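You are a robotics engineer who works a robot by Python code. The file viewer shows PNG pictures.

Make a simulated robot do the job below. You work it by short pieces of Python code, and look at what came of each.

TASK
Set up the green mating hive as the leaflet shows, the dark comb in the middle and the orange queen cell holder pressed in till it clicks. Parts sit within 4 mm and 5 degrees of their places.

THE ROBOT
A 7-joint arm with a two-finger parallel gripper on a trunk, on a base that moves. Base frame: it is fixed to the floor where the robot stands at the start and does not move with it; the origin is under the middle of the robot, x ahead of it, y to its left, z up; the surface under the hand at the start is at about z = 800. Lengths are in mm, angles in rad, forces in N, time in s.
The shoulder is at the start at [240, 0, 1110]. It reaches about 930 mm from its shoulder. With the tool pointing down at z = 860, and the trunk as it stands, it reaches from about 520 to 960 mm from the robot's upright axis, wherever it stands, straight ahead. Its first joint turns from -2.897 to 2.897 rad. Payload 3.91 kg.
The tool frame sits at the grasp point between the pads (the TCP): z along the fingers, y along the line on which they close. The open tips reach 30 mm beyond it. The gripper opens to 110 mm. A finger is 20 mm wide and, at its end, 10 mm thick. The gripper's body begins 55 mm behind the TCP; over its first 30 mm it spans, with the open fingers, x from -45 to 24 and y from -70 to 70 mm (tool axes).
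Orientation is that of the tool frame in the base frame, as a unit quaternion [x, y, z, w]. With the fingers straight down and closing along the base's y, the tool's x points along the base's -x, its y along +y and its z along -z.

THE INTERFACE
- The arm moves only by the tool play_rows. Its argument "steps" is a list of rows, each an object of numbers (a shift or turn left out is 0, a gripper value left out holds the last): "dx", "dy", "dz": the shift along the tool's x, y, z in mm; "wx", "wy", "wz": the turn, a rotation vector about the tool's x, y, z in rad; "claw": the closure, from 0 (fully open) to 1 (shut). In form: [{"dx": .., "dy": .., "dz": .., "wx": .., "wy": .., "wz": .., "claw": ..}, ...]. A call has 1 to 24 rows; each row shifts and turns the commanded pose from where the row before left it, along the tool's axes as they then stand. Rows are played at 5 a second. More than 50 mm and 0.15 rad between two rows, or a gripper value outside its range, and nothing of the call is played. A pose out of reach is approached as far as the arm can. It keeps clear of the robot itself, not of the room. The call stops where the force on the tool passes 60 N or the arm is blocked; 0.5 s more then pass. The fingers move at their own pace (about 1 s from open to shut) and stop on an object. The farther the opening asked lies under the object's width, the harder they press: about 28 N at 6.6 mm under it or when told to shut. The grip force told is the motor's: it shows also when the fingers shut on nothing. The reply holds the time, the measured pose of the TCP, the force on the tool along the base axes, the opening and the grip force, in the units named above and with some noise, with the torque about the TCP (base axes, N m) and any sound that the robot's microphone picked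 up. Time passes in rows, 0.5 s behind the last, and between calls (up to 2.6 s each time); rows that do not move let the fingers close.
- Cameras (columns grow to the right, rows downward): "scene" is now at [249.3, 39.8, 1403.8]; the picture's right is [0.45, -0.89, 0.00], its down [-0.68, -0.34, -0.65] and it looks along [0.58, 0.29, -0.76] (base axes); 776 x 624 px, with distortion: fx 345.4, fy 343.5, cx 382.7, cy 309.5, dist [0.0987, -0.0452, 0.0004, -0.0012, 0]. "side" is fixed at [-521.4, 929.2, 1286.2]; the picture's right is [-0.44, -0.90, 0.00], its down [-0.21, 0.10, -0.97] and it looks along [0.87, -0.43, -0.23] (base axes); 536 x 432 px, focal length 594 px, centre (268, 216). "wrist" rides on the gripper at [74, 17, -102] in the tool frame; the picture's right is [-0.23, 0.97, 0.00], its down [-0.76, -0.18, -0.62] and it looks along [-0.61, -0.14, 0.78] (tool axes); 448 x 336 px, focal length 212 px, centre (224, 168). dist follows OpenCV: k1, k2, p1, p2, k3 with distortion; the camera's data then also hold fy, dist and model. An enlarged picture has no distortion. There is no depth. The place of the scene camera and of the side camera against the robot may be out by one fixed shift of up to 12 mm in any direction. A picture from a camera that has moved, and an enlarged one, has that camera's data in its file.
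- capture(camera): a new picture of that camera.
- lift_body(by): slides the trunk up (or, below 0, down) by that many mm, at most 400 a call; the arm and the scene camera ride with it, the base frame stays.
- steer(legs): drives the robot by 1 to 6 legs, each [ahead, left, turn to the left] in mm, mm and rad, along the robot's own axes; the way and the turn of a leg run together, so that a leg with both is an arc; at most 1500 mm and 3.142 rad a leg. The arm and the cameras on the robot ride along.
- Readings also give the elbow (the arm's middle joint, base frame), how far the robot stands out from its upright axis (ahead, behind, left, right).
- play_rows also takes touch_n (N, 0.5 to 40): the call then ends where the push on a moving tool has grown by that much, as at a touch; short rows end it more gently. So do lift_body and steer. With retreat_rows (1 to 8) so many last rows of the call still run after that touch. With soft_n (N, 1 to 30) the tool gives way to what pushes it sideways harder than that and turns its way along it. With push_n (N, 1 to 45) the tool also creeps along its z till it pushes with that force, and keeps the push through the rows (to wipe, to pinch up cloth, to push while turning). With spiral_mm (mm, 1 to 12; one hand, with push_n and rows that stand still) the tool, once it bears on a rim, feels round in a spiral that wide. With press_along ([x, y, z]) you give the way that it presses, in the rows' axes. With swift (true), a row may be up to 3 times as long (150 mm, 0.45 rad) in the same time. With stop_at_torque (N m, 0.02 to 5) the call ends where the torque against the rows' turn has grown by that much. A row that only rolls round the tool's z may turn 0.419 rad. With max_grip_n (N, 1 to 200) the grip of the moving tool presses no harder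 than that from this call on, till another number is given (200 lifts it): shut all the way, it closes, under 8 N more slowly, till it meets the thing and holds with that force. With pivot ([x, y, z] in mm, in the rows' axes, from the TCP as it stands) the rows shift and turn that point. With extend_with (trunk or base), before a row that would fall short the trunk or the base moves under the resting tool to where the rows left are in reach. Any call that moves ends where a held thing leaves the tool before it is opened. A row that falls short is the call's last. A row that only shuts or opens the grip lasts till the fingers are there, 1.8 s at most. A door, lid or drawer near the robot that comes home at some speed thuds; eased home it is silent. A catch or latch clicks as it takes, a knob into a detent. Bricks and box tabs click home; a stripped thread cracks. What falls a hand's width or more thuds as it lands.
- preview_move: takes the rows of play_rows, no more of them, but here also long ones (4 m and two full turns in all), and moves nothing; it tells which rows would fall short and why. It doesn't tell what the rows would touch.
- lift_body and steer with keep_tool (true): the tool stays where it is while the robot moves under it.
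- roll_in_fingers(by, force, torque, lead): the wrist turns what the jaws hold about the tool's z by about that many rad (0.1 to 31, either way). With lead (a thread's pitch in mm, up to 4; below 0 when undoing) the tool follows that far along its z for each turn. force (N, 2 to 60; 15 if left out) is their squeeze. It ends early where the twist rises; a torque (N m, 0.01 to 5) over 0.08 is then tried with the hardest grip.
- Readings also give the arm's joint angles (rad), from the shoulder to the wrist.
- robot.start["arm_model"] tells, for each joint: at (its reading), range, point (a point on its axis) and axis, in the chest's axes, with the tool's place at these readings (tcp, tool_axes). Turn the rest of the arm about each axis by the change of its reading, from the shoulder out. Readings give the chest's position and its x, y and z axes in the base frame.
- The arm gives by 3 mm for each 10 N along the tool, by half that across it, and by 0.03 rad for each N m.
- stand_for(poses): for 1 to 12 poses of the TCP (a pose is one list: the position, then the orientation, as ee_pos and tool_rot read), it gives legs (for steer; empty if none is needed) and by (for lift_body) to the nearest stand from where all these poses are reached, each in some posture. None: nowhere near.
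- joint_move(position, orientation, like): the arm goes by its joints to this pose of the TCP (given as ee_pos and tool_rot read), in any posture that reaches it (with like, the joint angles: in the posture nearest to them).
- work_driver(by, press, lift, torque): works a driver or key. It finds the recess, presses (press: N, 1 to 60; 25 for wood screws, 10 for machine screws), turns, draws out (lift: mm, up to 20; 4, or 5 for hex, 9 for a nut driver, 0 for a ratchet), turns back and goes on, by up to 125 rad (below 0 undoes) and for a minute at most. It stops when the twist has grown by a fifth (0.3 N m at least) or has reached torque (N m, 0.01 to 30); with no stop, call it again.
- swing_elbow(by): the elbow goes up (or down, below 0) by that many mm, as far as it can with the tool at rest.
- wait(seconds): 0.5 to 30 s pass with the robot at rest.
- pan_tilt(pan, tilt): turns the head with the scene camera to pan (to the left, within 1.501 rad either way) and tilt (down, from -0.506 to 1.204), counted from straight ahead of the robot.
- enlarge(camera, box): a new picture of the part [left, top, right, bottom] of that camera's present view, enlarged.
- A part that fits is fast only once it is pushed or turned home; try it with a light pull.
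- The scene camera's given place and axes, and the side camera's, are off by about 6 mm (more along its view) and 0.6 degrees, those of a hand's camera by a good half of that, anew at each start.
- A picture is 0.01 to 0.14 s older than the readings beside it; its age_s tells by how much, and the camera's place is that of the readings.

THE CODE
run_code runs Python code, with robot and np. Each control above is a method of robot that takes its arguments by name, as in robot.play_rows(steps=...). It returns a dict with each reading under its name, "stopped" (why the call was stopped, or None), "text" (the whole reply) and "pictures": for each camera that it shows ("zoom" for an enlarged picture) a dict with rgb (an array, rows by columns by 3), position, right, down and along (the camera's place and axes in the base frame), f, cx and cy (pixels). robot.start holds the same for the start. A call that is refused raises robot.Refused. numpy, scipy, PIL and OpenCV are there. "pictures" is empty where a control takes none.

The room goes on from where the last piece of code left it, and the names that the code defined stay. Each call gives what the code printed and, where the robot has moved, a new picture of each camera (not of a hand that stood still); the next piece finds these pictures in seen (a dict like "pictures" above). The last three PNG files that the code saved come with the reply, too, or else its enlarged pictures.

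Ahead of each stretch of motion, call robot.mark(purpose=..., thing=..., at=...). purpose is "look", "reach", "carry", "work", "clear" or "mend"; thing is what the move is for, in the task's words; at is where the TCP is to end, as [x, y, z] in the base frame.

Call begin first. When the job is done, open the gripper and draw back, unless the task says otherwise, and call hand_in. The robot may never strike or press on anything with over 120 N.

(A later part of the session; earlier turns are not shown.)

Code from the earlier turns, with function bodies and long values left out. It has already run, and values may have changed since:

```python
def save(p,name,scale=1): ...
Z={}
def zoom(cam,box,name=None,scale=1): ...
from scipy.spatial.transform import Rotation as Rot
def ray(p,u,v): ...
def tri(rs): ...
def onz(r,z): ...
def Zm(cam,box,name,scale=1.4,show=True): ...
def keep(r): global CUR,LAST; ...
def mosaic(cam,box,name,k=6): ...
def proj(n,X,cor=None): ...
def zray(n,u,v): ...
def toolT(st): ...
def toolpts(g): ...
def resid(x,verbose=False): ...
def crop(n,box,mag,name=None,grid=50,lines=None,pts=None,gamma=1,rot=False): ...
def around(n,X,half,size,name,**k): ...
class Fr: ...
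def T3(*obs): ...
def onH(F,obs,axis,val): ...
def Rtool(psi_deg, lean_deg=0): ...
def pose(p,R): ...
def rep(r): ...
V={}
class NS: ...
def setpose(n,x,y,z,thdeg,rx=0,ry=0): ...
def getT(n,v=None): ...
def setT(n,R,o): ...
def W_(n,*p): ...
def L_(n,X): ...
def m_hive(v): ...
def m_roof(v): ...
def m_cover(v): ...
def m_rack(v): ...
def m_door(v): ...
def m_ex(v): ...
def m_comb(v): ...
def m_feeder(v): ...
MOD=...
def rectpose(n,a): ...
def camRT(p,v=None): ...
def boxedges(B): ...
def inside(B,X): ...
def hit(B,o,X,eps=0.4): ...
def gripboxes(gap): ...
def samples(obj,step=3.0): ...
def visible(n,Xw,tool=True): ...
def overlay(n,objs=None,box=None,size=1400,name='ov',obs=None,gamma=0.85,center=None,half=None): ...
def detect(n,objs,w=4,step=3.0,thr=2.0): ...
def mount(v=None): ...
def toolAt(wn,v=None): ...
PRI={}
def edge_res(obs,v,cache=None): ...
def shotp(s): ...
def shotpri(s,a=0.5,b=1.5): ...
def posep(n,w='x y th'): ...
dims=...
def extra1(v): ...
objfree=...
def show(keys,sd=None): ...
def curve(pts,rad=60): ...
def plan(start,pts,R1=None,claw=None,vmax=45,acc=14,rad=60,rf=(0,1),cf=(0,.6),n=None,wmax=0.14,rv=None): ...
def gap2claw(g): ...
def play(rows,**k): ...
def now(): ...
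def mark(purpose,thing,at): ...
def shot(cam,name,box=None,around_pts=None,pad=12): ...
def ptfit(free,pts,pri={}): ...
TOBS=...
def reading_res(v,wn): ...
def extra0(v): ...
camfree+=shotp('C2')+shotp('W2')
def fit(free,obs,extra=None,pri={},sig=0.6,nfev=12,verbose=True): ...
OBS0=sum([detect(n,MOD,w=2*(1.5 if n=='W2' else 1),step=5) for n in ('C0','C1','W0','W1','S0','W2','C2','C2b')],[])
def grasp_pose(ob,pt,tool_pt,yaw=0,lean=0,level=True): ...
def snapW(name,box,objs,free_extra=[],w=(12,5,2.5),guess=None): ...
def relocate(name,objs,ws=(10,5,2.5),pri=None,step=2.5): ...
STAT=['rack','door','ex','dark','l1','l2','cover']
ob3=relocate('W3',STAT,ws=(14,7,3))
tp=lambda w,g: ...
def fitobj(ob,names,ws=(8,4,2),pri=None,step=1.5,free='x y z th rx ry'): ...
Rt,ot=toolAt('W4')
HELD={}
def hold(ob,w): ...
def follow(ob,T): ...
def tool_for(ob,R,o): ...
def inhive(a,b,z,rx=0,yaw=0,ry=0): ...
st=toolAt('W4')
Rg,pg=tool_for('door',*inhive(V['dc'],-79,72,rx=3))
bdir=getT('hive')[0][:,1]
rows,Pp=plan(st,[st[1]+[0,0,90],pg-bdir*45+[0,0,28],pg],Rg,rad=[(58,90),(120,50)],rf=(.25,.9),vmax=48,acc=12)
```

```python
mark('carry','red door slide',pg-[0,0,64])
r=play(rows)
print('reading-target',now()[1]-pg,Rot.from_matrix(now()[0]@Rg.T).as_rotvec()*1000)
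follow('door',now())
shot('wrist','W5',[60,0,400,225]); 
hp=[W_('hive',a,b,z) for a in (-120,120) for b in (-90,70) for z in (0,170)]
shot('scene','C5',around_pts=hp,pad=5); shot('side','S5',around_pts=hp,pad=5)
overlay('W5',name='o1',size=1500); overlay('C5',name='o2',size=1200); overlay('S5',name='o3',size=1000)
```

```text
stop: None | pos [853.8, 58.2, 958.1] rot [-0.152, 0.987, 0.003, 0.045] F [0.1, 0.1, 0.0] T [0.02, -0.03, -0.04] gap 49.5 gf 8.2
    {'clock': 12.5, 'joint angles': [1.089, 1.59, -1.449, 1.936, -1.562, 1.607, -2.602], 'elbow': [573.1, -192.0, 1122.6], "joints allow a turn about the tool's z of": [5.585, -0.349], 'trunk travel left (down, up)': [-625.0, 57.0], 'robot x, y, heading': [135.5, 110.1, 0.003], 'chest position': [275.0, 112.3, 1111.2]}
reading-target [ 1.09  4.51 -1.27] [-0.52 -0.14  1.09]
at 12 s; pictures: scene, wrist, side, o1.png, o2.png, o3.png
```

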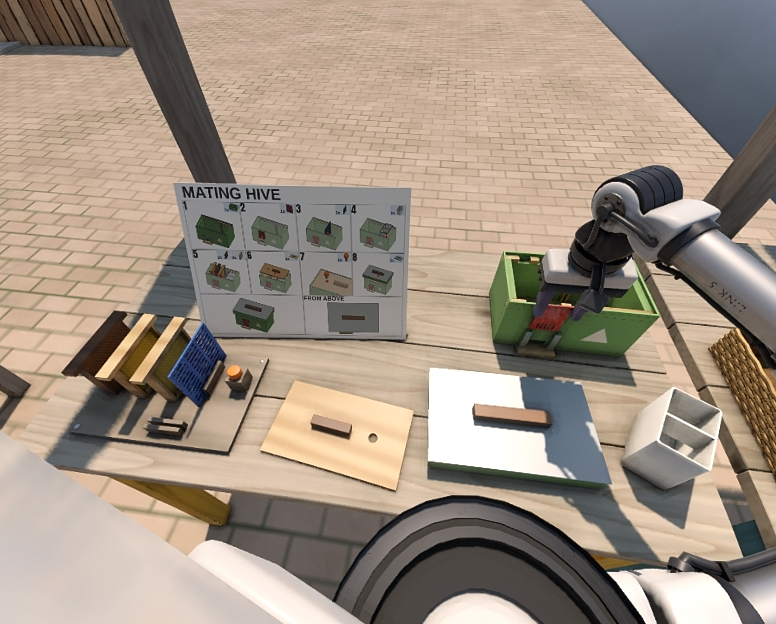

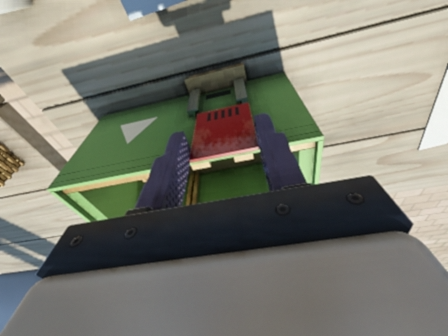

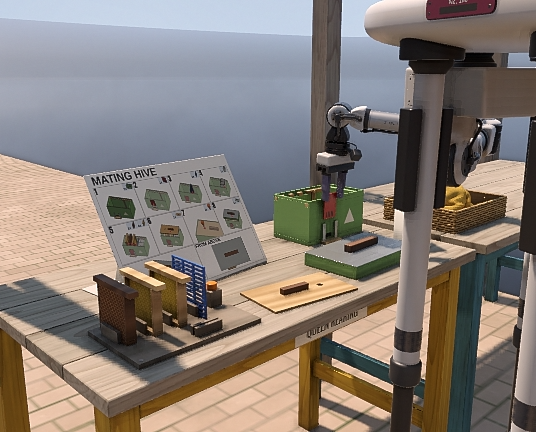

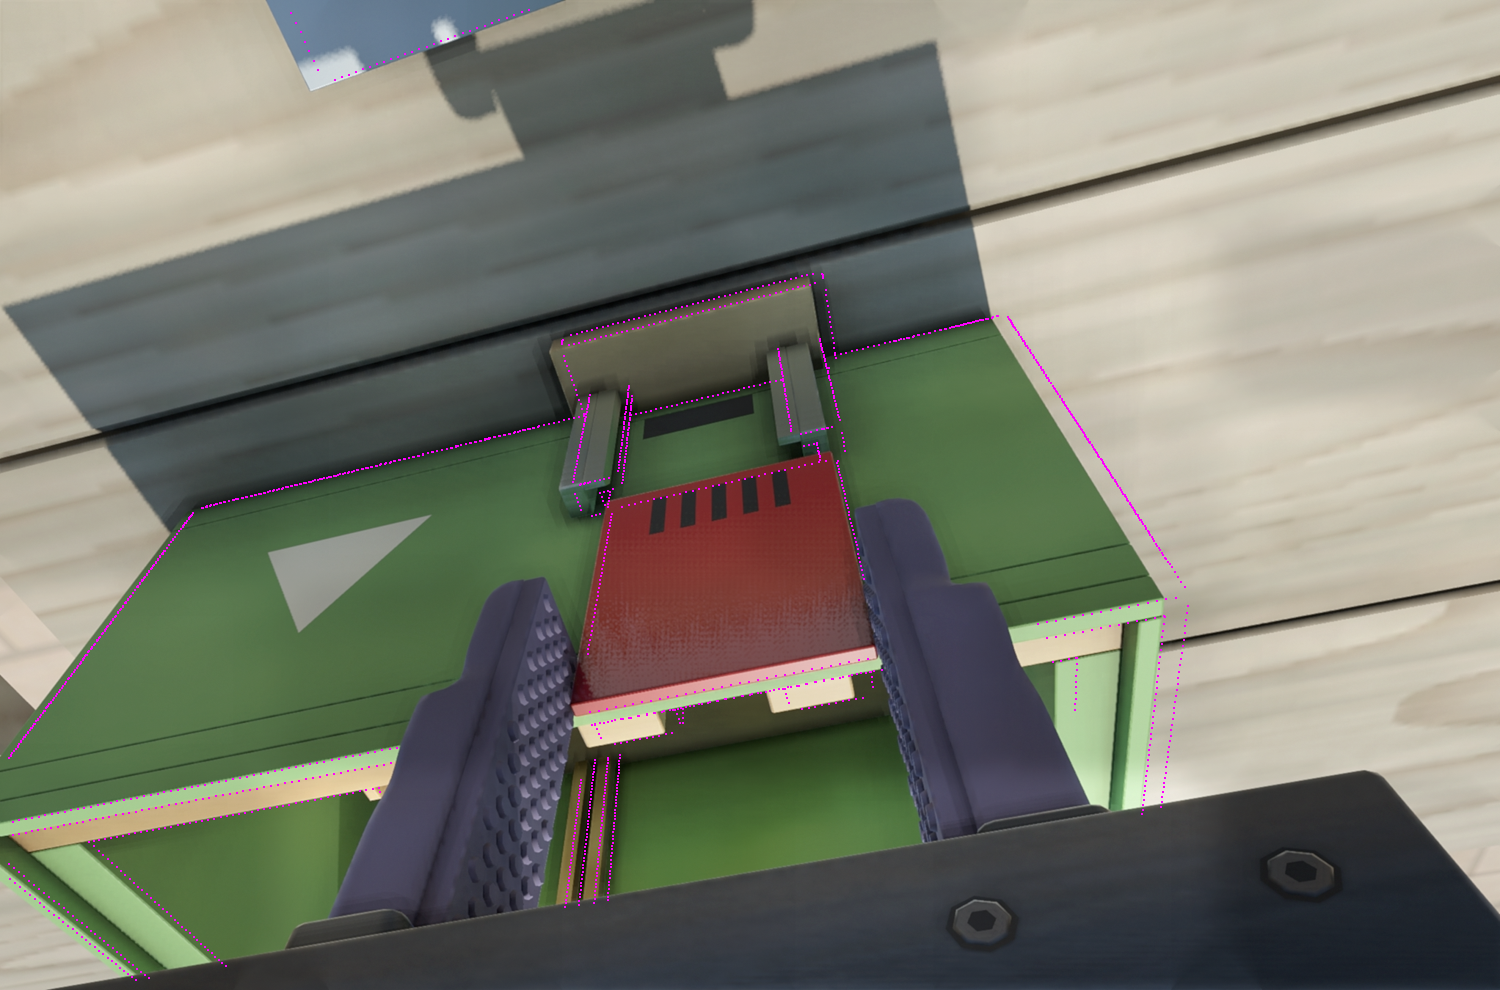

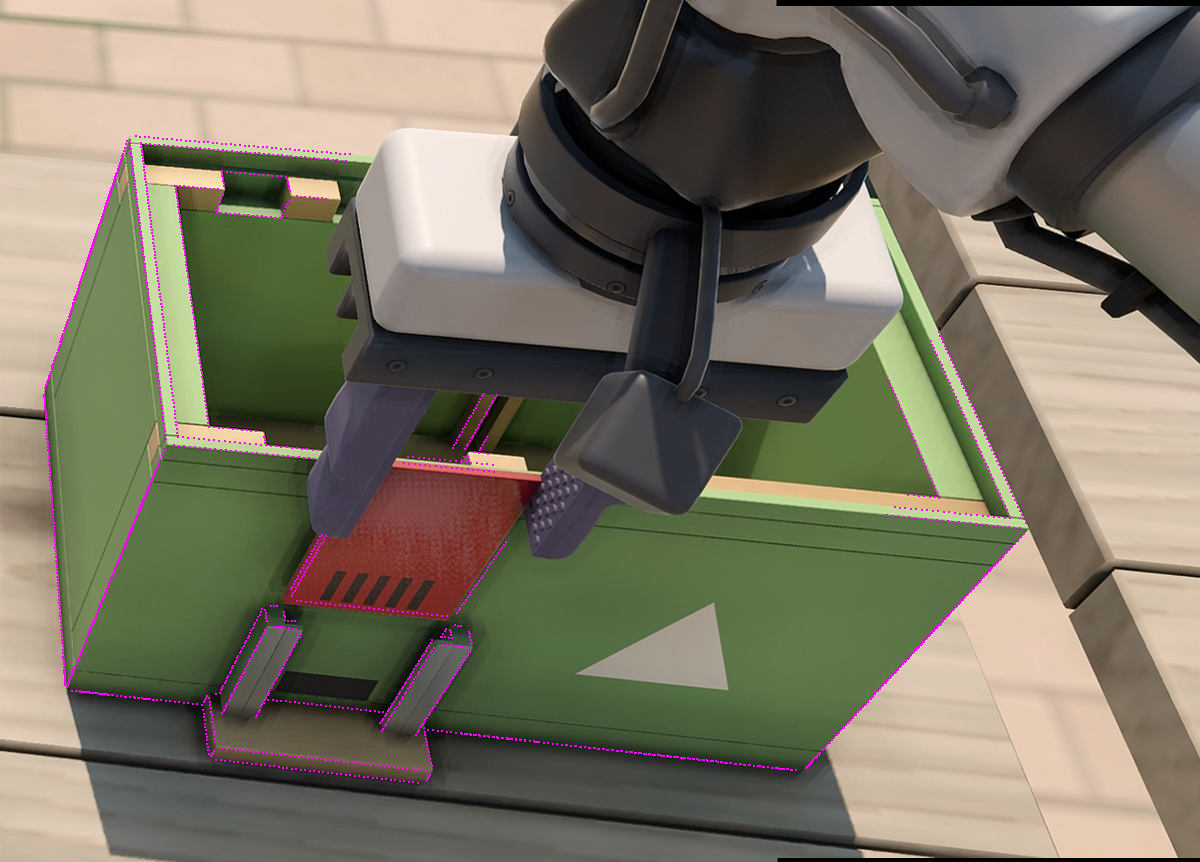

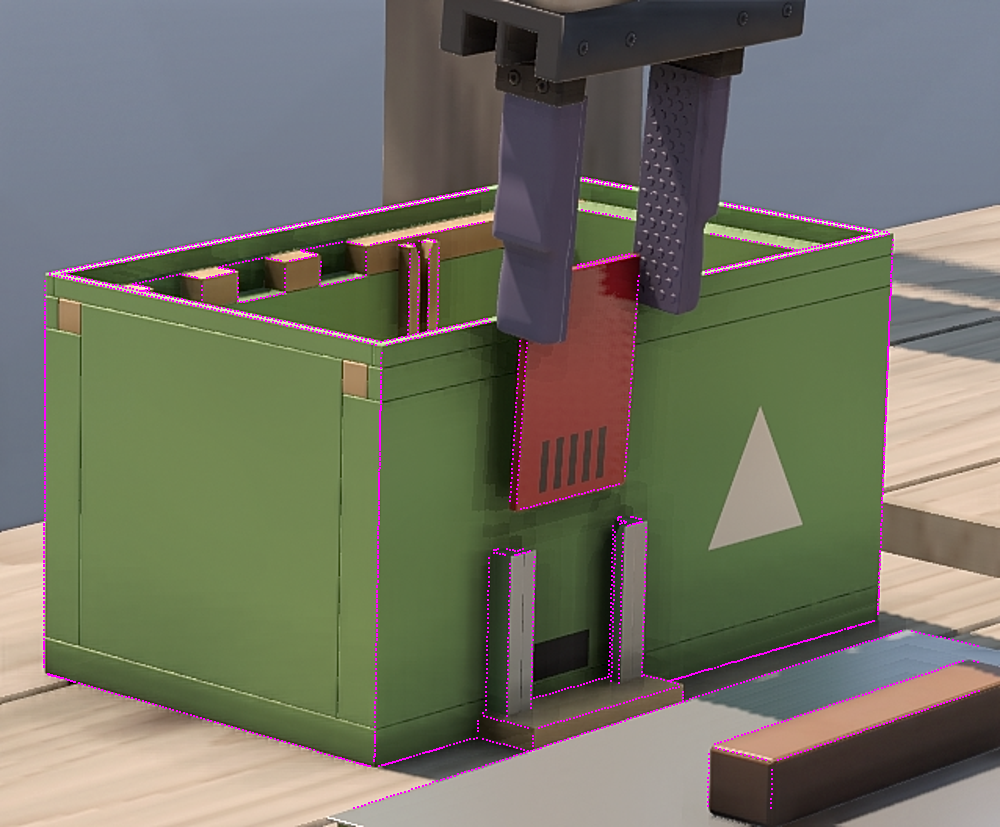

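```python
Z['gW5']=Z['o1'];Z['gC5']=Z['o2'];Z['gS5']=Z['o3']
ns=NS(V)
ptfit(shotp('W5'),[('hive',(-ns.hA,-ns.hB,0),'gW5',992,319),('hive',(ns.hA,-ns.hB,0),'gW5',194,511),('hive',(-ns.hA,-ns.hB,ns.hT),'gW5',1163,598),('hive',(ns.dc-ns.bw,-ns.bB,ns.bT),'gW5',811,286),('hive',(ns.dc+ns.bw,-ns.bB,ns.bT),'gW5',551,351),('roof',(ns.rA,ns.rB,ns.rT),'gW5',310,90),('hive',(ns.dc+ns.dgo,-ns.dgB,ns.dgT),'gW5',559,490)],shotpri('W5',3,2))
ob5=relocate('W5',['hive','roof'],ws=(6,3),pri=shotpri('W5',3,2))
fit(shotp('C5'),detect('C5',['hive'],w=5),pri=shotpri('C5',1,1))
follow('door',toolAt('W5'))
fitobj('door',['W5','C5','S5'],ws=(10,5,2.5))
TOBS+=[('s1','gS5',584,48,'W5'),('s2','gS5',631,39,'W5'),('s3','gS5',743,18,'W5'),('s4','gS5',788,9,'W5'),('s1','gC5',396,366,'W5'),('s2','gC5',484,373,'W5'),('s4','gC5',787,401,'W5')]
OBS0=[o for o in OBS0 if o['ob']!='door']
OBS1=[o for o in ob3 if o['ob']!='door']+detect('W4',['rack','ex','dark','l1','l2','cover'],w=3,step=2.5)+detect('W5',['hive','roof','door'],w=3,step=2.5)+detect('C5',['hive','door'],w=2,step=2.5)+detect('S5',['door'],w=2,step=2.5)
WSH=['W1','W2','W3','W4','W5']
for s in ('W3','W4','W5','C5'): PRI.update(shotpri(s,1.2,1.5)); camfree+=shotp(s)
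for k in posep('door','th rx ry'): PRI.pop(k,None)
loose=['ex','dark','l1','l2']
sd=fit(camfree+objfree+dims,OBS0+OBS1,extra1,PRI,nfev=4)
show(camfree,sd);show(objfree,sd);show(dims)
for w in ['W0']+WSH: print(w,toolAt(w)[1]-Z[w]['st']['ee_pos'],np.array(reading_res(V,w))[3:]*2)
def rel(ob,ref='hive'):
    R,o=getT(ob); Rh,oh=getT(ref); print(ob,'in',ref,(o-oh)@Rh,'yaw,rx,ry deg',Rot.from_matrix(Rh.T@R).as_euler('ZXY',degrees=True))
rel('door'); print(HELD['door']); print(hold('door','W5'))
around('W5',W_('hive',V['dc'],-75,55),(330,200),1500,'o1',gamma=0.6)
```

```text
pt res [ 0.44 -0.93 -3.25  0.13  0.09  0.02 -0.14 -0.73 -0.81  0.26  2.09  1.48  0.45 -0.63]
it 1 n 1494 med|e| 0.25 <1px 0.85
W5_p0=3.66±0.06  W5_p1=-0.61±0.05  W5_p2=-1.52±0.04  W5_p3=-1.34±0.24  W5_p4=-0.50±0.25  W5_p5=-0.19±0.16
vision-reading [-3.47  2.06  0.36] [-1.14 -0.46 -1.51]
it 1 n 1683 med|e| 0.12 <1px 0.97
it 1 n 475 med|e| 0.28 <1px 0.95
door_x=862.15±0.07  door_y=63.67±0.05  door_z=872.99±0.09  door_th=306.20±2.00  door_rx=54.13±0.91  door_ry=-0.89±1.76
it 2 n 17072 med|e| 0.23 <1px 0.91
scene_c0=-6.27±0.73  scene_c1=2.66±0.74  scene_c2=6.99±0.79  scene_c3=-3.82±0.87  scene_c4=2.88±1.03  scene_c5=15.51±1.09  side_c0=3.59±1.15  side_c1=6.21±0.53  side_c2=2.59±0.74  side_c3=-6.88±0.11  side_c4=-5.01±0.88  side_c5=-1.40±0.26  wrist_c0=1.00±0.60  wrist_c1=-0.67±0.65  wrist_c2=-3.68±0.68  wrist_c3=-3.63±0.69  wrist_c4=6.00±0.88  wrist_c5=5.25±0.95  C0_p0=-0.15±0.59  C0_p1=-1.17±0.58  C0_p2=0.96±0.56  C0_p3=-0.24±0.88  C0_p4=-0.22±0.86  C0_p5=-0.05±0.85  C1_p0=-0.06±0.56  C1_p1=-0.03±0.57  C1_p2=0.06±0.55  C1_p3=-0.21±0.87  C1_p4=0.08±0.85  C1_p5=-0.02±0.85  W0_p0=2.01±0.49  W0_p1=-1.94±0.51  W0_p2=1.21±0.49  W0_p3=0.93±0.71  W0_p4=0.67±0.69  W0_p5=0.91±0.67  W1_p0=1.37±0.49  W1_p1=-2.37±0.49  W1_p2=-0.17±0.47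  W1_p3=0.97±0.71  W1_p4=-0.34±0.68  W1_p5=0.78±0.67  M0=75.97±0.28  M1=18.77±0.09  M2=-105.19±0.36  M3=-3.37±0.91  M4=1.41±0.86  M5=1.01±0.82  sx=23.56±0.26  sz=-63.42±0.35  sy1=45.53±0.06  sy2=24.97±0.05  fx=9.65±0.21  fy=55.54±0.16  fz=29.99±0.30  C2_p0=-0.13±0.57  C2_p1=0.31±0.57  C2_p2=-0.08±0.55  C2_p3=0.41±0.89  C2_p4=0.22±0.86  C2_p5=0.11±0.85  W2_p0=-1.77±0.48  W2_p1=1.10±0.48  W2_p2=-0.05±0.47  W2_p3=-0.60±0.71  W2_p4=0.17±0.68  W2_p5=0.03±0.67  W3_p0=-1.14±0.48  W3_p1=1.92±0.49  W3_p2=0.85±0.47  W3_p3=-0.51±0.78  W3_p4=1.34±0.69  W3_p5=-0.99±0.67  W4_p0=-1.38±0.48  W4_p1=1.47±0.49  W4_p2=-0.35±0.47  W4_p3=0.59±0.77  W4_p4=-0.55±0.69  W4_p5=0.42±0.67  W5_p0=3.08±0.55  W5_p1=-0.93±0.53  W5_p2=-0.90±0.53  W5_p3=-0.90±0.71  W5_p4=-0.18±0.70  W5_p5=0.09±0.68  C5_p0=0.22±0.58  C5_p1=-0.25±0.60  C5_p2=0.05±0.57  C5_p3=-0.25±0.89  C5_p4=-0.21±0.87  C5_p5=0.27±0.86
hive_z=801.01±0.53  hive_x=952.59±0.59  hive_y=43.74±0.58  hive_th=308.59±0.92  roof_x=684.06±0.55  roof_y=76.34±0.45  roof_th=344.23±0.93  cover_x=555.04±0.46  cover_y=326.86±0.41  cover_th=177.81±0.94  rack_x=364.20±0.55  rack_y=730.87±0.46  rack_th=307.22±0.92  feeder_x=749.57±0.67  feeder_y=-138.52±0.52  feeder_th=-221.47±1.02  door_x=863.14±0.58  door_y=63.80±0.53  door_z=872.42±0.54  door_th=307.39±2.28  door_rx=54.27±2.07  door_ry=-1.12±1.88  ex_x=534.98±0.49  ex_y=585.40±0.41  ex_z=810.88±0.53  ex_th=306.58±1.03  ex_rx=0.27±0.89  ex_ry=-22.63±0.56  dark_x=486.41±0.55  dark_y=738.75±0.44  dark_z=811.19±0.53  dark_th=305.64±1.06  dark_rx=-0.10±0.49  dark_ry=2.44±0.54  l1_x=503.02±0.53  l1_y=686.48±0.43  l1_z=811.11±0.53  l1_th=304.11±1.08  l1_rx=0.90±0.48  l1_ry=-0.96±0.57  l2_x=519.47±0.51  l2_y=634.70±0.42  l2_z=811.11±0.53  l2_th=307.02±1.06  l2_rx=1.25±0.47  l2_ry=2.99±0.48
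hA=119.84  hB=70.15  hT=127.49  hL=120.59  hAr=116.07  hBr=66.60  hAi=104.08  hBi=54.66  hN=110.48  nc=-39.59  npi=37.69  nw=10.75  gc=30.75  go=6.99  gB=49.54  dc=-39.50  dgo=31.34  dgi=20.42  dgB=78.46  dgT=57.18  bw=34.69  bB=92.07  bT=7.11  rA=131.19  rB=81.66  rT=34.48  rAi=129.43  rBi=79.79  rhA=58.98  rhB=10.37  rhT=53.73  cA=114.84  cB=65.31  cT=5.53  chc=-14.92  chA=34.48  chB=7.41  chT=19.49  kA=272.61  kB=177.83  kT=9.87  dW=24.80  dD=1.23  dH=71.32  eB=53.36  eD=1.41  eH=107.01  mW=9.71  mB=63.14  mT=100.58  mU=91.26  mBi=48.35  mWi=9.69  fA=30.96  fB=51.43  fT=101.70  sa=158.57  sw=29.65  sb0=15.51  sb1=22.00  sb2=27.38  sb3=33.80  sT=27.53  oa=244.90  ob=118.85  ow=14.66  oT=43.21
W0 [ 0.65  1.17 -1.54] [0.67 1.05 0.61]
W1 [ 0.52  1.14 -0.92] [-0.88  0.96  0.32]
W2 [-0.02 -0.97  0.46] [ 0.41 -1.02 -1.52]
W3 [ 0.64 -1.72  0.18] [1.52 0.61 0.37]
W4 [ 1.19 -1.29  0.24] [-0.13 -0.12  0.58]
W5 [-2.53  2.16  0.  ] [ 0.65 -0.25  0.45]
door in hive [-46.28 -79.13  71.42] yaw,rx,ry deg [-0.07  3.11 -0.06]
(array([[-0.  , -1.  , -0.04],
       [-1.  ,  0.  , -0.01],
       [ 0.01,  0.04, -1.  ]]), array([-4.34,  0.43, 86.62]))
(array([[-0.  , -1.  , -0.04],
       [-1.  ,  0.  , -0.01],
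       [ 0.01,  0.04, -1.  ]]), array([-4.58,  0.43, 86.45]))
at 12 s; pictures: o1.png
```

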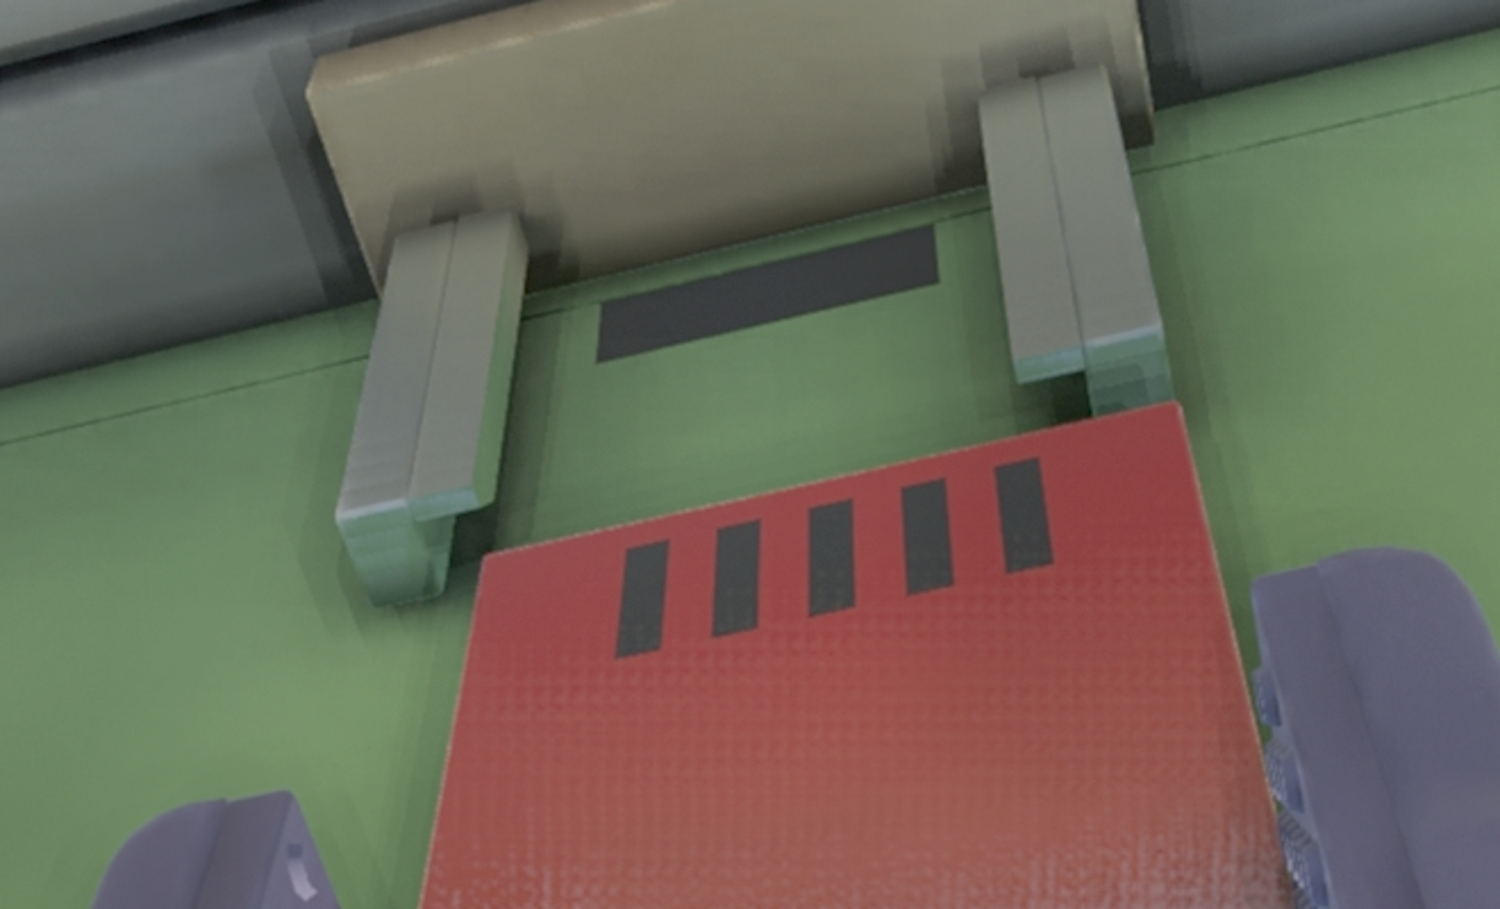

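```python
def onO(ob,n,u,v,axis,val):
    o,d=zray(n,u,v); R,oo=getT(ob); o=(o-oo)@R; d=d@R
    return o+d*(val-o[axis])/d[axis]
ai=V['dc']+V['dgi']
for nm,uv,ax,val in [('lip back top',(493,500),0,ai),('lip back foot',(527,250),0,ai),('lip front foot',(513,212),0,ai),('lip top front',(475,487),2,V['dgT']),('lip top back',(477,505),2,V['dgT']),
 ('rail top inner front',(412,503),2,V['dgT']),('rail top inner wall',(431,595),2,V['dgT']),('rail top outer wall',(373,605),2,V['dgT']),('rail chamfer wall',(445,590),1,-V['hB']),('rail inner low',(455,514),1,-V['hB']),('left rail top inner',(1083,346),2,V['dgT']),('left rail inner2',(1092,415),2,V['dgT'])]:
    print(nm,onO('hive','o1',*uv,ax,val)-[V['dc'],0,0])
```

```text
lip back top [ 20.42 -74.83  52.49]
lip back foot [ 20.42 -74.83   8.33]
lip front foot [ 20.42 -78.67   9.09]
lip top front [ 20.29 -78.52  57.18]
lip top back [ 20.61 -77.08  57.18]
rail top inner front [ 25.26 -78.4   57.18]
rail top inner wall [ 26.41 -70.7   57.18]
rail top outer wall [ 31.   -70.95  57.18]
rail chamfer wall [ 25.58 -70.15  55.86]
rail inner low [ 25.72 -70.15  44.06]
left rail top inner [-25.72 -78.62  57.18]
left rail inner2 [-25.44 -73.19  57.18]
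at 12 s; pictures: none, as the robot has not moved
```

```python
def goto_obj(ob,st,a,b,z,rx=0,yaw=0,ry=0,via=None,**k):
    Rg,pg=tool_for(ob,*inhive(a,b,z,rx,yaw,ry))
    pts=[pg] if via is None else [pg+np.array(v_,float) for v_ in via]+[pg]
    rows,Pp=plan(st,pts,Rg,**k); return rows,Rg,pg
rows,Rg,pg=goto_obj('door',toolAt('W5'),V['dc'],-73.0,60.2,rx=3,via=[(0,0,5)],vmax=6,acc=5,rad=5)
print(rows)
r=play(rows)
def measure(tag,ob,statics,wbox=(60,0,400,225),others=('scene','side'),ws=(8,4,2.5),guess=None,prev=None,region=None):
    w='W'+tag; shot('wrist',w,list(wbox)); names=[w]
    if guess is not None:
        # start from the planned tool pose
        Rm,om=mount(); Rc=guess[0]@Rm; oc=guess[1]+guess[0]@om; p=Z[w]; camRT(p); R0=p['R0']
        c=np.r_[R0.T@(oc-p['position']),Rot.from_matrix(R0.T@Rc).as_rotvec()*1000]
        for i in range(6): V[f'{w}_p{i}']=c[i]-V[f'wrist_c{i}']
    if ob in HELD: follow(ob,toolAt(w))
    pr={k:(V.get(k,0),2.5 if i<3 else 4) for i,k in enumerate(shotp(w))}
    o=relocate(w,statics,ws=ws,pri=pr)
    if ob:
        if ob in HELD: follow(ob,toolAt(w))
        B=np.array(MOD[ob](NS(V))); lo=B[:,0::2].min(0); hi=B[:,1::2].max(0)
        pts=[W_(ob,a,b,z) for a in (lo[0],hi[0]) for b in (lo[1],hi[1]) for z in (lo[2],hi[2])]+list(region or [])
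        if 'scene' in others:
            shot('scene','C'+tag,around_pts=pts,pad=14); names.append('C'+tag)
            for w_ in (5,2.5): fit(shotp('C'+tag),detect('C'+tag,statics,w=w_),pri=shotpri('C'+tag,1,0.7),verbose=w_<3)
        if 'side' in others: shot('side','S'+tag,around_pts=pts,pad=6); names.append('S'+tag)
        fitobj(ob,names,ws=(6,3,2)); rel(ob)
    return w
w=measure('6','door',['hive','roof'],guess=(Rg,pg),wbox=(60,0,400,200))
print('tool-plan',(toolAt(w)[1]-pg)@getT('hive')[0]); print(hold('door',w)[1])
overlay('W6',center=W_('hive',V['dc'],-75,60),half=(330,200),size=1500,name='o1',gamma=0.6)
around('C6',W_('hive',V['dc'],-75,60),(170,120),1200,'o2',gamma=0.7)
```

```text
[{'dx': -1.354, 'dy': -1.609, 'dz': 1.604, 'wx': -0.00018, 'wy': 0.00028, 'wz': -0.00017}, {'dx': -2.645, 'dy': -3.16, 'dz': 3.308, 'wx': -0.00043, 'wy': 0.00068, 'wz': -0.00041}, {'dx': -1.345, 'dy': -1.873, 'dz': 4.663, 'wx': -0.00043, 'wy': 0.00068, 'wz': -0.00041}, {'dx': 0.052, 'dy': -0.139, 'dz': 2.195, 'wx': -0.00018, 'wy': 0.00028, 'wz': -0.00017}]
stop: None | pos [859.6, 52.4, 946.5] rot [-0.152, 0.987, 0.003, 0.045] F [0.4, 0.0, 0.2] T [0.01, -0.01, 0.04] gap 49.5 gf 8.3
    {'clock': 13.6, 'joint angles': [1.084, 1.578, -1.47, 1.911, -1.583, 1.592, -2.623], 'elbow': [575.2, -191.3, 1116.0], "joints allow a turn about the tool's z of": [5.585, -0.349], 'trunk travel left (down, up)': [-625.0, 57.0], 'robot x, y, heading': [135.5, 110.1, 0.003], 'chest position': [275.1, 112.3, 1111.2]}
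it 1 n 1426 med|e| 0.23 <1px 0.88
W6_p0=3.91±0.06  W6_p1=-1.47±0.05  W6_p2=-0.16±0.04  W6_p3=-1.14±0.25  W6_p4=0.24±0.24  W6_p5=-0.00±0.16
vision-reading [-1.14  3.19  0.33] [-0.66 -0.78 -0.61]
it 0 n 716 med|e| 0.09 <1px 0.96
it 1 n 478 med|e| 0.16 <1px 1.0
door_x=870.54±0.07  door_y=59.05±0.05  door_z=861.15±0.09  door_th=309.04±1.95  door_rx=56.70±0.88  door_ry=-0.57±1.74
door in hive [-39.5  -73.53  60.14] yaw,rx,ry deg [ 0.03  3.25 -0.03]
tool-plan [-0.16 -0.9  -0.08]
[-4.77  0.42 86.47]
at 14 s; pictures: scene, wrist, side, o1.png, o2.png
```

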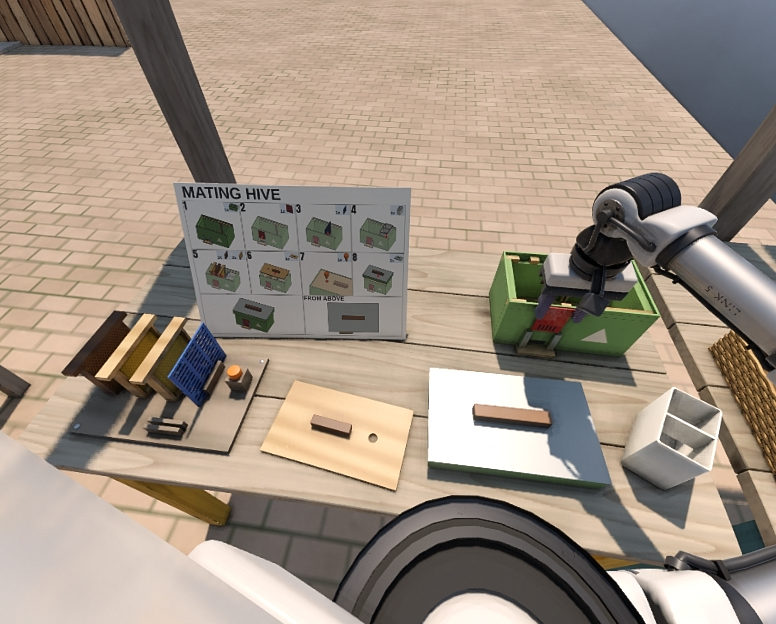

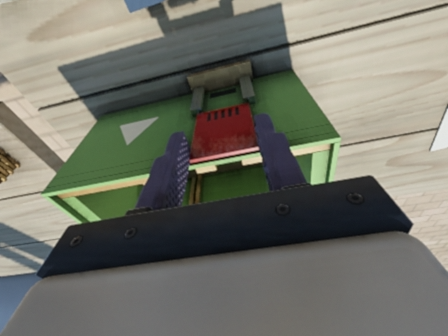

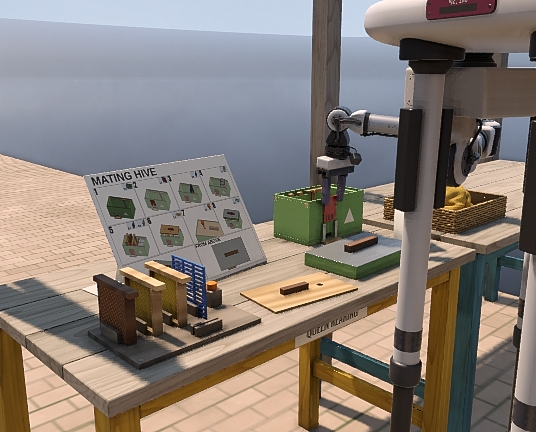

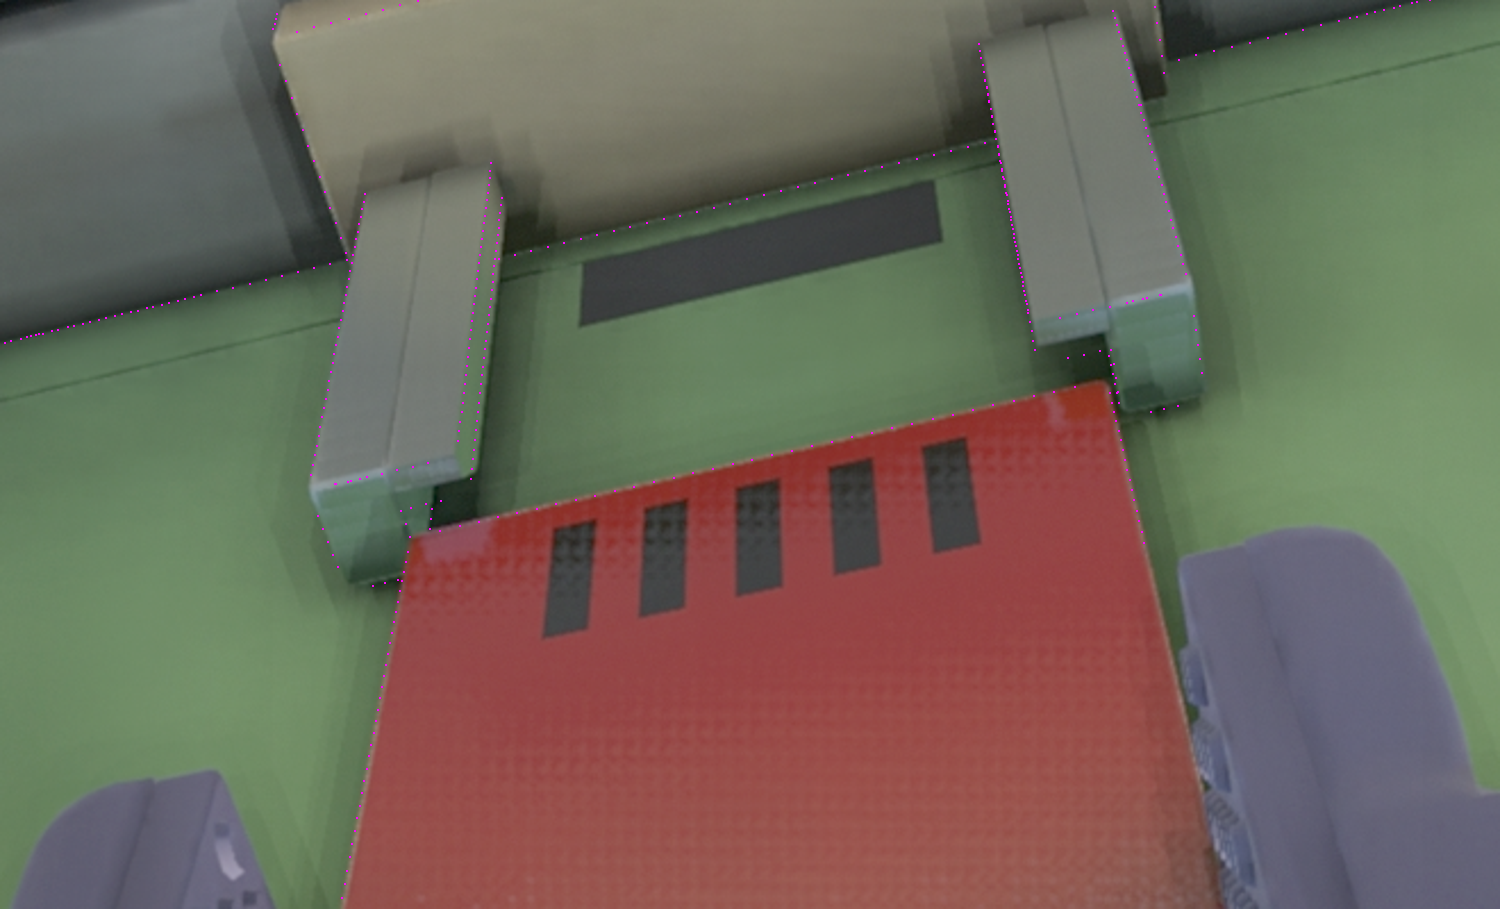

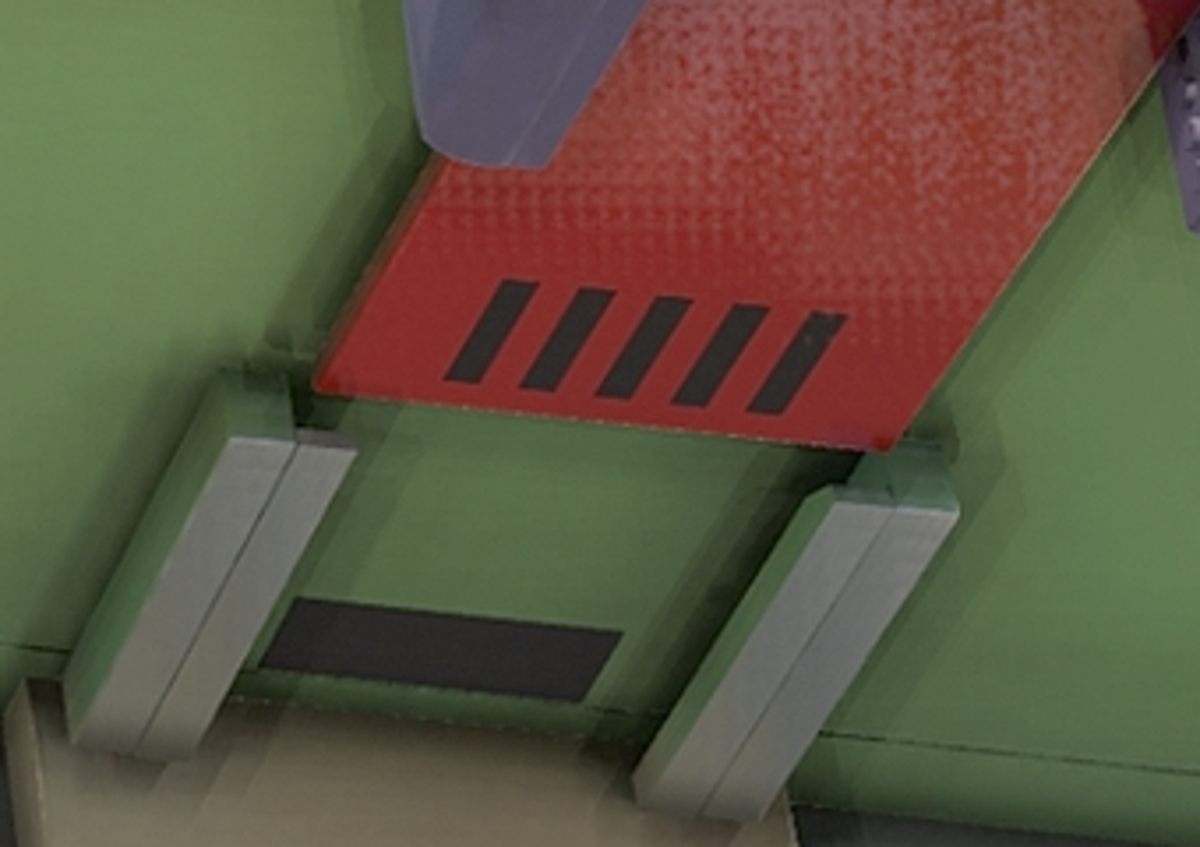

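```python
def rows_through(st,poses):
    rows=[];Rp,pp=st
    for Rk,pk in poses:
        d=Rp.T@(pk-pp); wv=Rot.from_matrix(Rp.T@Rk).as_rotvec()
        rows.append(dict(zip(('dx','dy','dz','wx','wy','wz'),[round(float(x),3) for x in d]+[round(float(x),5) for x in wv]))); Rp,pp=Rk,pk
    return rows
zs=[57.5,54,50,45,40,35,30,25,20,16,12.5,10,8,6.6]
bs=np.interp(zs,[7,16,28,40,52,60],[-71.85,-71.9,-72.1,-72.5,-73.0,-73.3]); ls=np.interp(zs,[7,16,28,40,52,60],[1.9,2.2,2.6,3.0,3.2,3.25])
poses=[tool_for('door',*inhive(V['dc'],b,z,rx=l)) for b,z,l in zip(bs,zs,ls)]
rows=rows_through(toolAt('W6'),poses)
p_before=now()[1]
r=play(rows,touch_n=3)
print('moved',(now()[1]-p_before)@getT('hive')[0],'planned',(poses[-1][1]-toolAt('W6')[1])@getT('hive')[0])
```

```text
stop: stopped in row 13: the force on the tool changed by as much as was asked; the commanded pose now lies on the row's line, as far along as the tool got | pos [864.2, 53.4, 900.8] rot [-0.152, 0.988, 0.003, 0.033] F [-0.1, 0.7, 0.4] T [0.01, -0.04, 0.01] gap 49.5 gf 8.5
    {'clock': 16.6, 'joint angles': [1.068, 1.538, -1.539, 1.887, -1.628, 1.555, -2.634], 'elbow': [580.1, -184.4, 1093.8], "joints allow a turn about the tool's z of": [5.76, -0.349], 'trunk travel left (down, up)': [-618.0, 64.0], 'robot x, y, heading': [135.5, 110.1, 0.003], 'chest position': [275.5, 111.3, 1102.9], 'stopped in row 13': "the force on the tool changed by as much as was asked; the commanded pose now lies on the row's line, as far along as the tool got"}
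moved [  0.44   4.69 -45.7 ] planned [  0.05   3.7  -53.27]
at 17 s; pictures: scene, wrist, side
```

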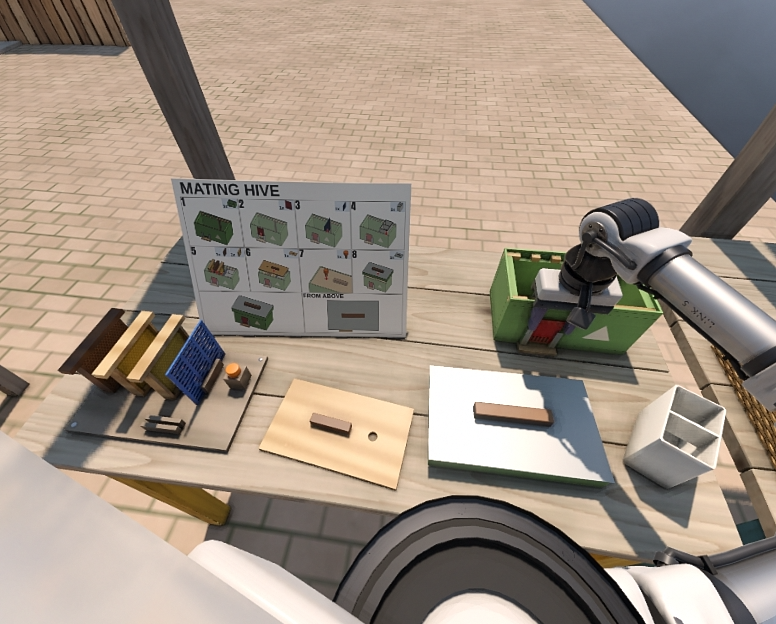

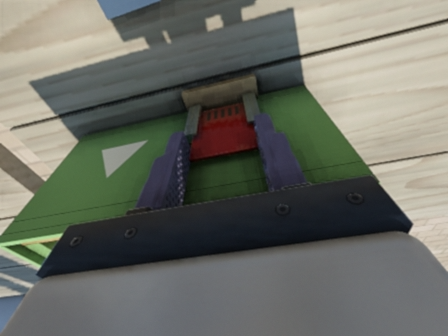

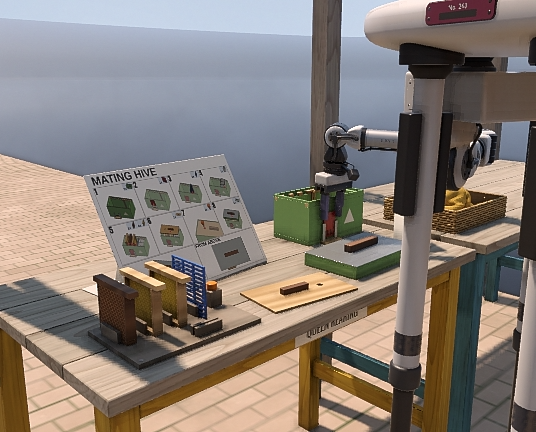

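```python
g=(poses[-3][0],toolAt('W6')[1]+now()[1]-p_before)
w=measure('7','door',['hive','roof'],guess=g,wbox=(40,0,400,215))
print(hold('door',w)[1])
Rt,ot=toolAt(w)
for s in (1,-1): print('finger far edge',[L_('hive',ot+Rt@np.array([-10,s*25,z])) for z in (30,0,-30,-45)])
def checkhive(tag):
    old={k:V[k] for k in posep('hive')}
    shot('side','Sh'+tag,[268,178,370,252])
    for w_ in (5,2): o=detect('Sh'+tag,['hive'],w=w_,step=2); sd=fit(posep('hive'),o,pri={k:(old[k],3 if k[-2]=='_' else 20) for k in old},verbose=False)
    d=np.array([V[k]-old[k] for k in old]); print('hive moved (side cam)',d,[round(sd[k],2) for k in old]); V.update(old); return d
checkhive('7')
around('S7',W_('hive',V['dc'],-75,50),(130,130),1000,'o1',gamma=0.7)
around('C7',W_('hive',V['dc'],-75,50),(170,150),1100,'o2',gamma=0.7)
```

```text
it 1 n 1060 med|e| 0.26 <1px 0.89
W7_p0=3.47±0.09  W7_p1=-1.20±0.09  W7_p2=-1.66±0.04  W7_p3=-0.61±0.41  W7_p4=1.55±0.40  W7_p5=-0.44±0.23
vision-reading [-1.85  2.99  1.05] [ 1.61 -0.63  1.53]
it 1 n 555 med|e| 0.1 <1px 0.99
it 2 n 192 med|e| 0.51 <1px 0.77
door_x=873.82±0.13  door_y=59.36±0.22  door_z=814.99±0.15  door_th=317.64±3.31  door_rx=43.86±1.13  door_ry=-0.07±4.53
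door in hive [-38.8  -70.31  13.99] yaw,rx,ry deg [ 0.52  2.51 -0.  ]
[-5.97 -0.4  87.45]
finger far edge [array([-64.36, -70.1 ,  71.51]), array([-64.45, -72.11, 101.44]), array([-64.53, -74.13, 131.38]), array([-64.58, -75.14, 146.34])]
finger far edge [array([-14.36, -70.19,  71.65]), array([-14.45, -72.21, 101.58]), array([-14.53, -74.22, 131.51]), array([-14.58, -75.23, 146.48])]
hive moved (side cam) [ 0.24  0.09 -1.02] [np.float64(0.08), np.float64(0.05), np.float64(0.33)]
at 17 s; pictures: o1.png, o2.png
```

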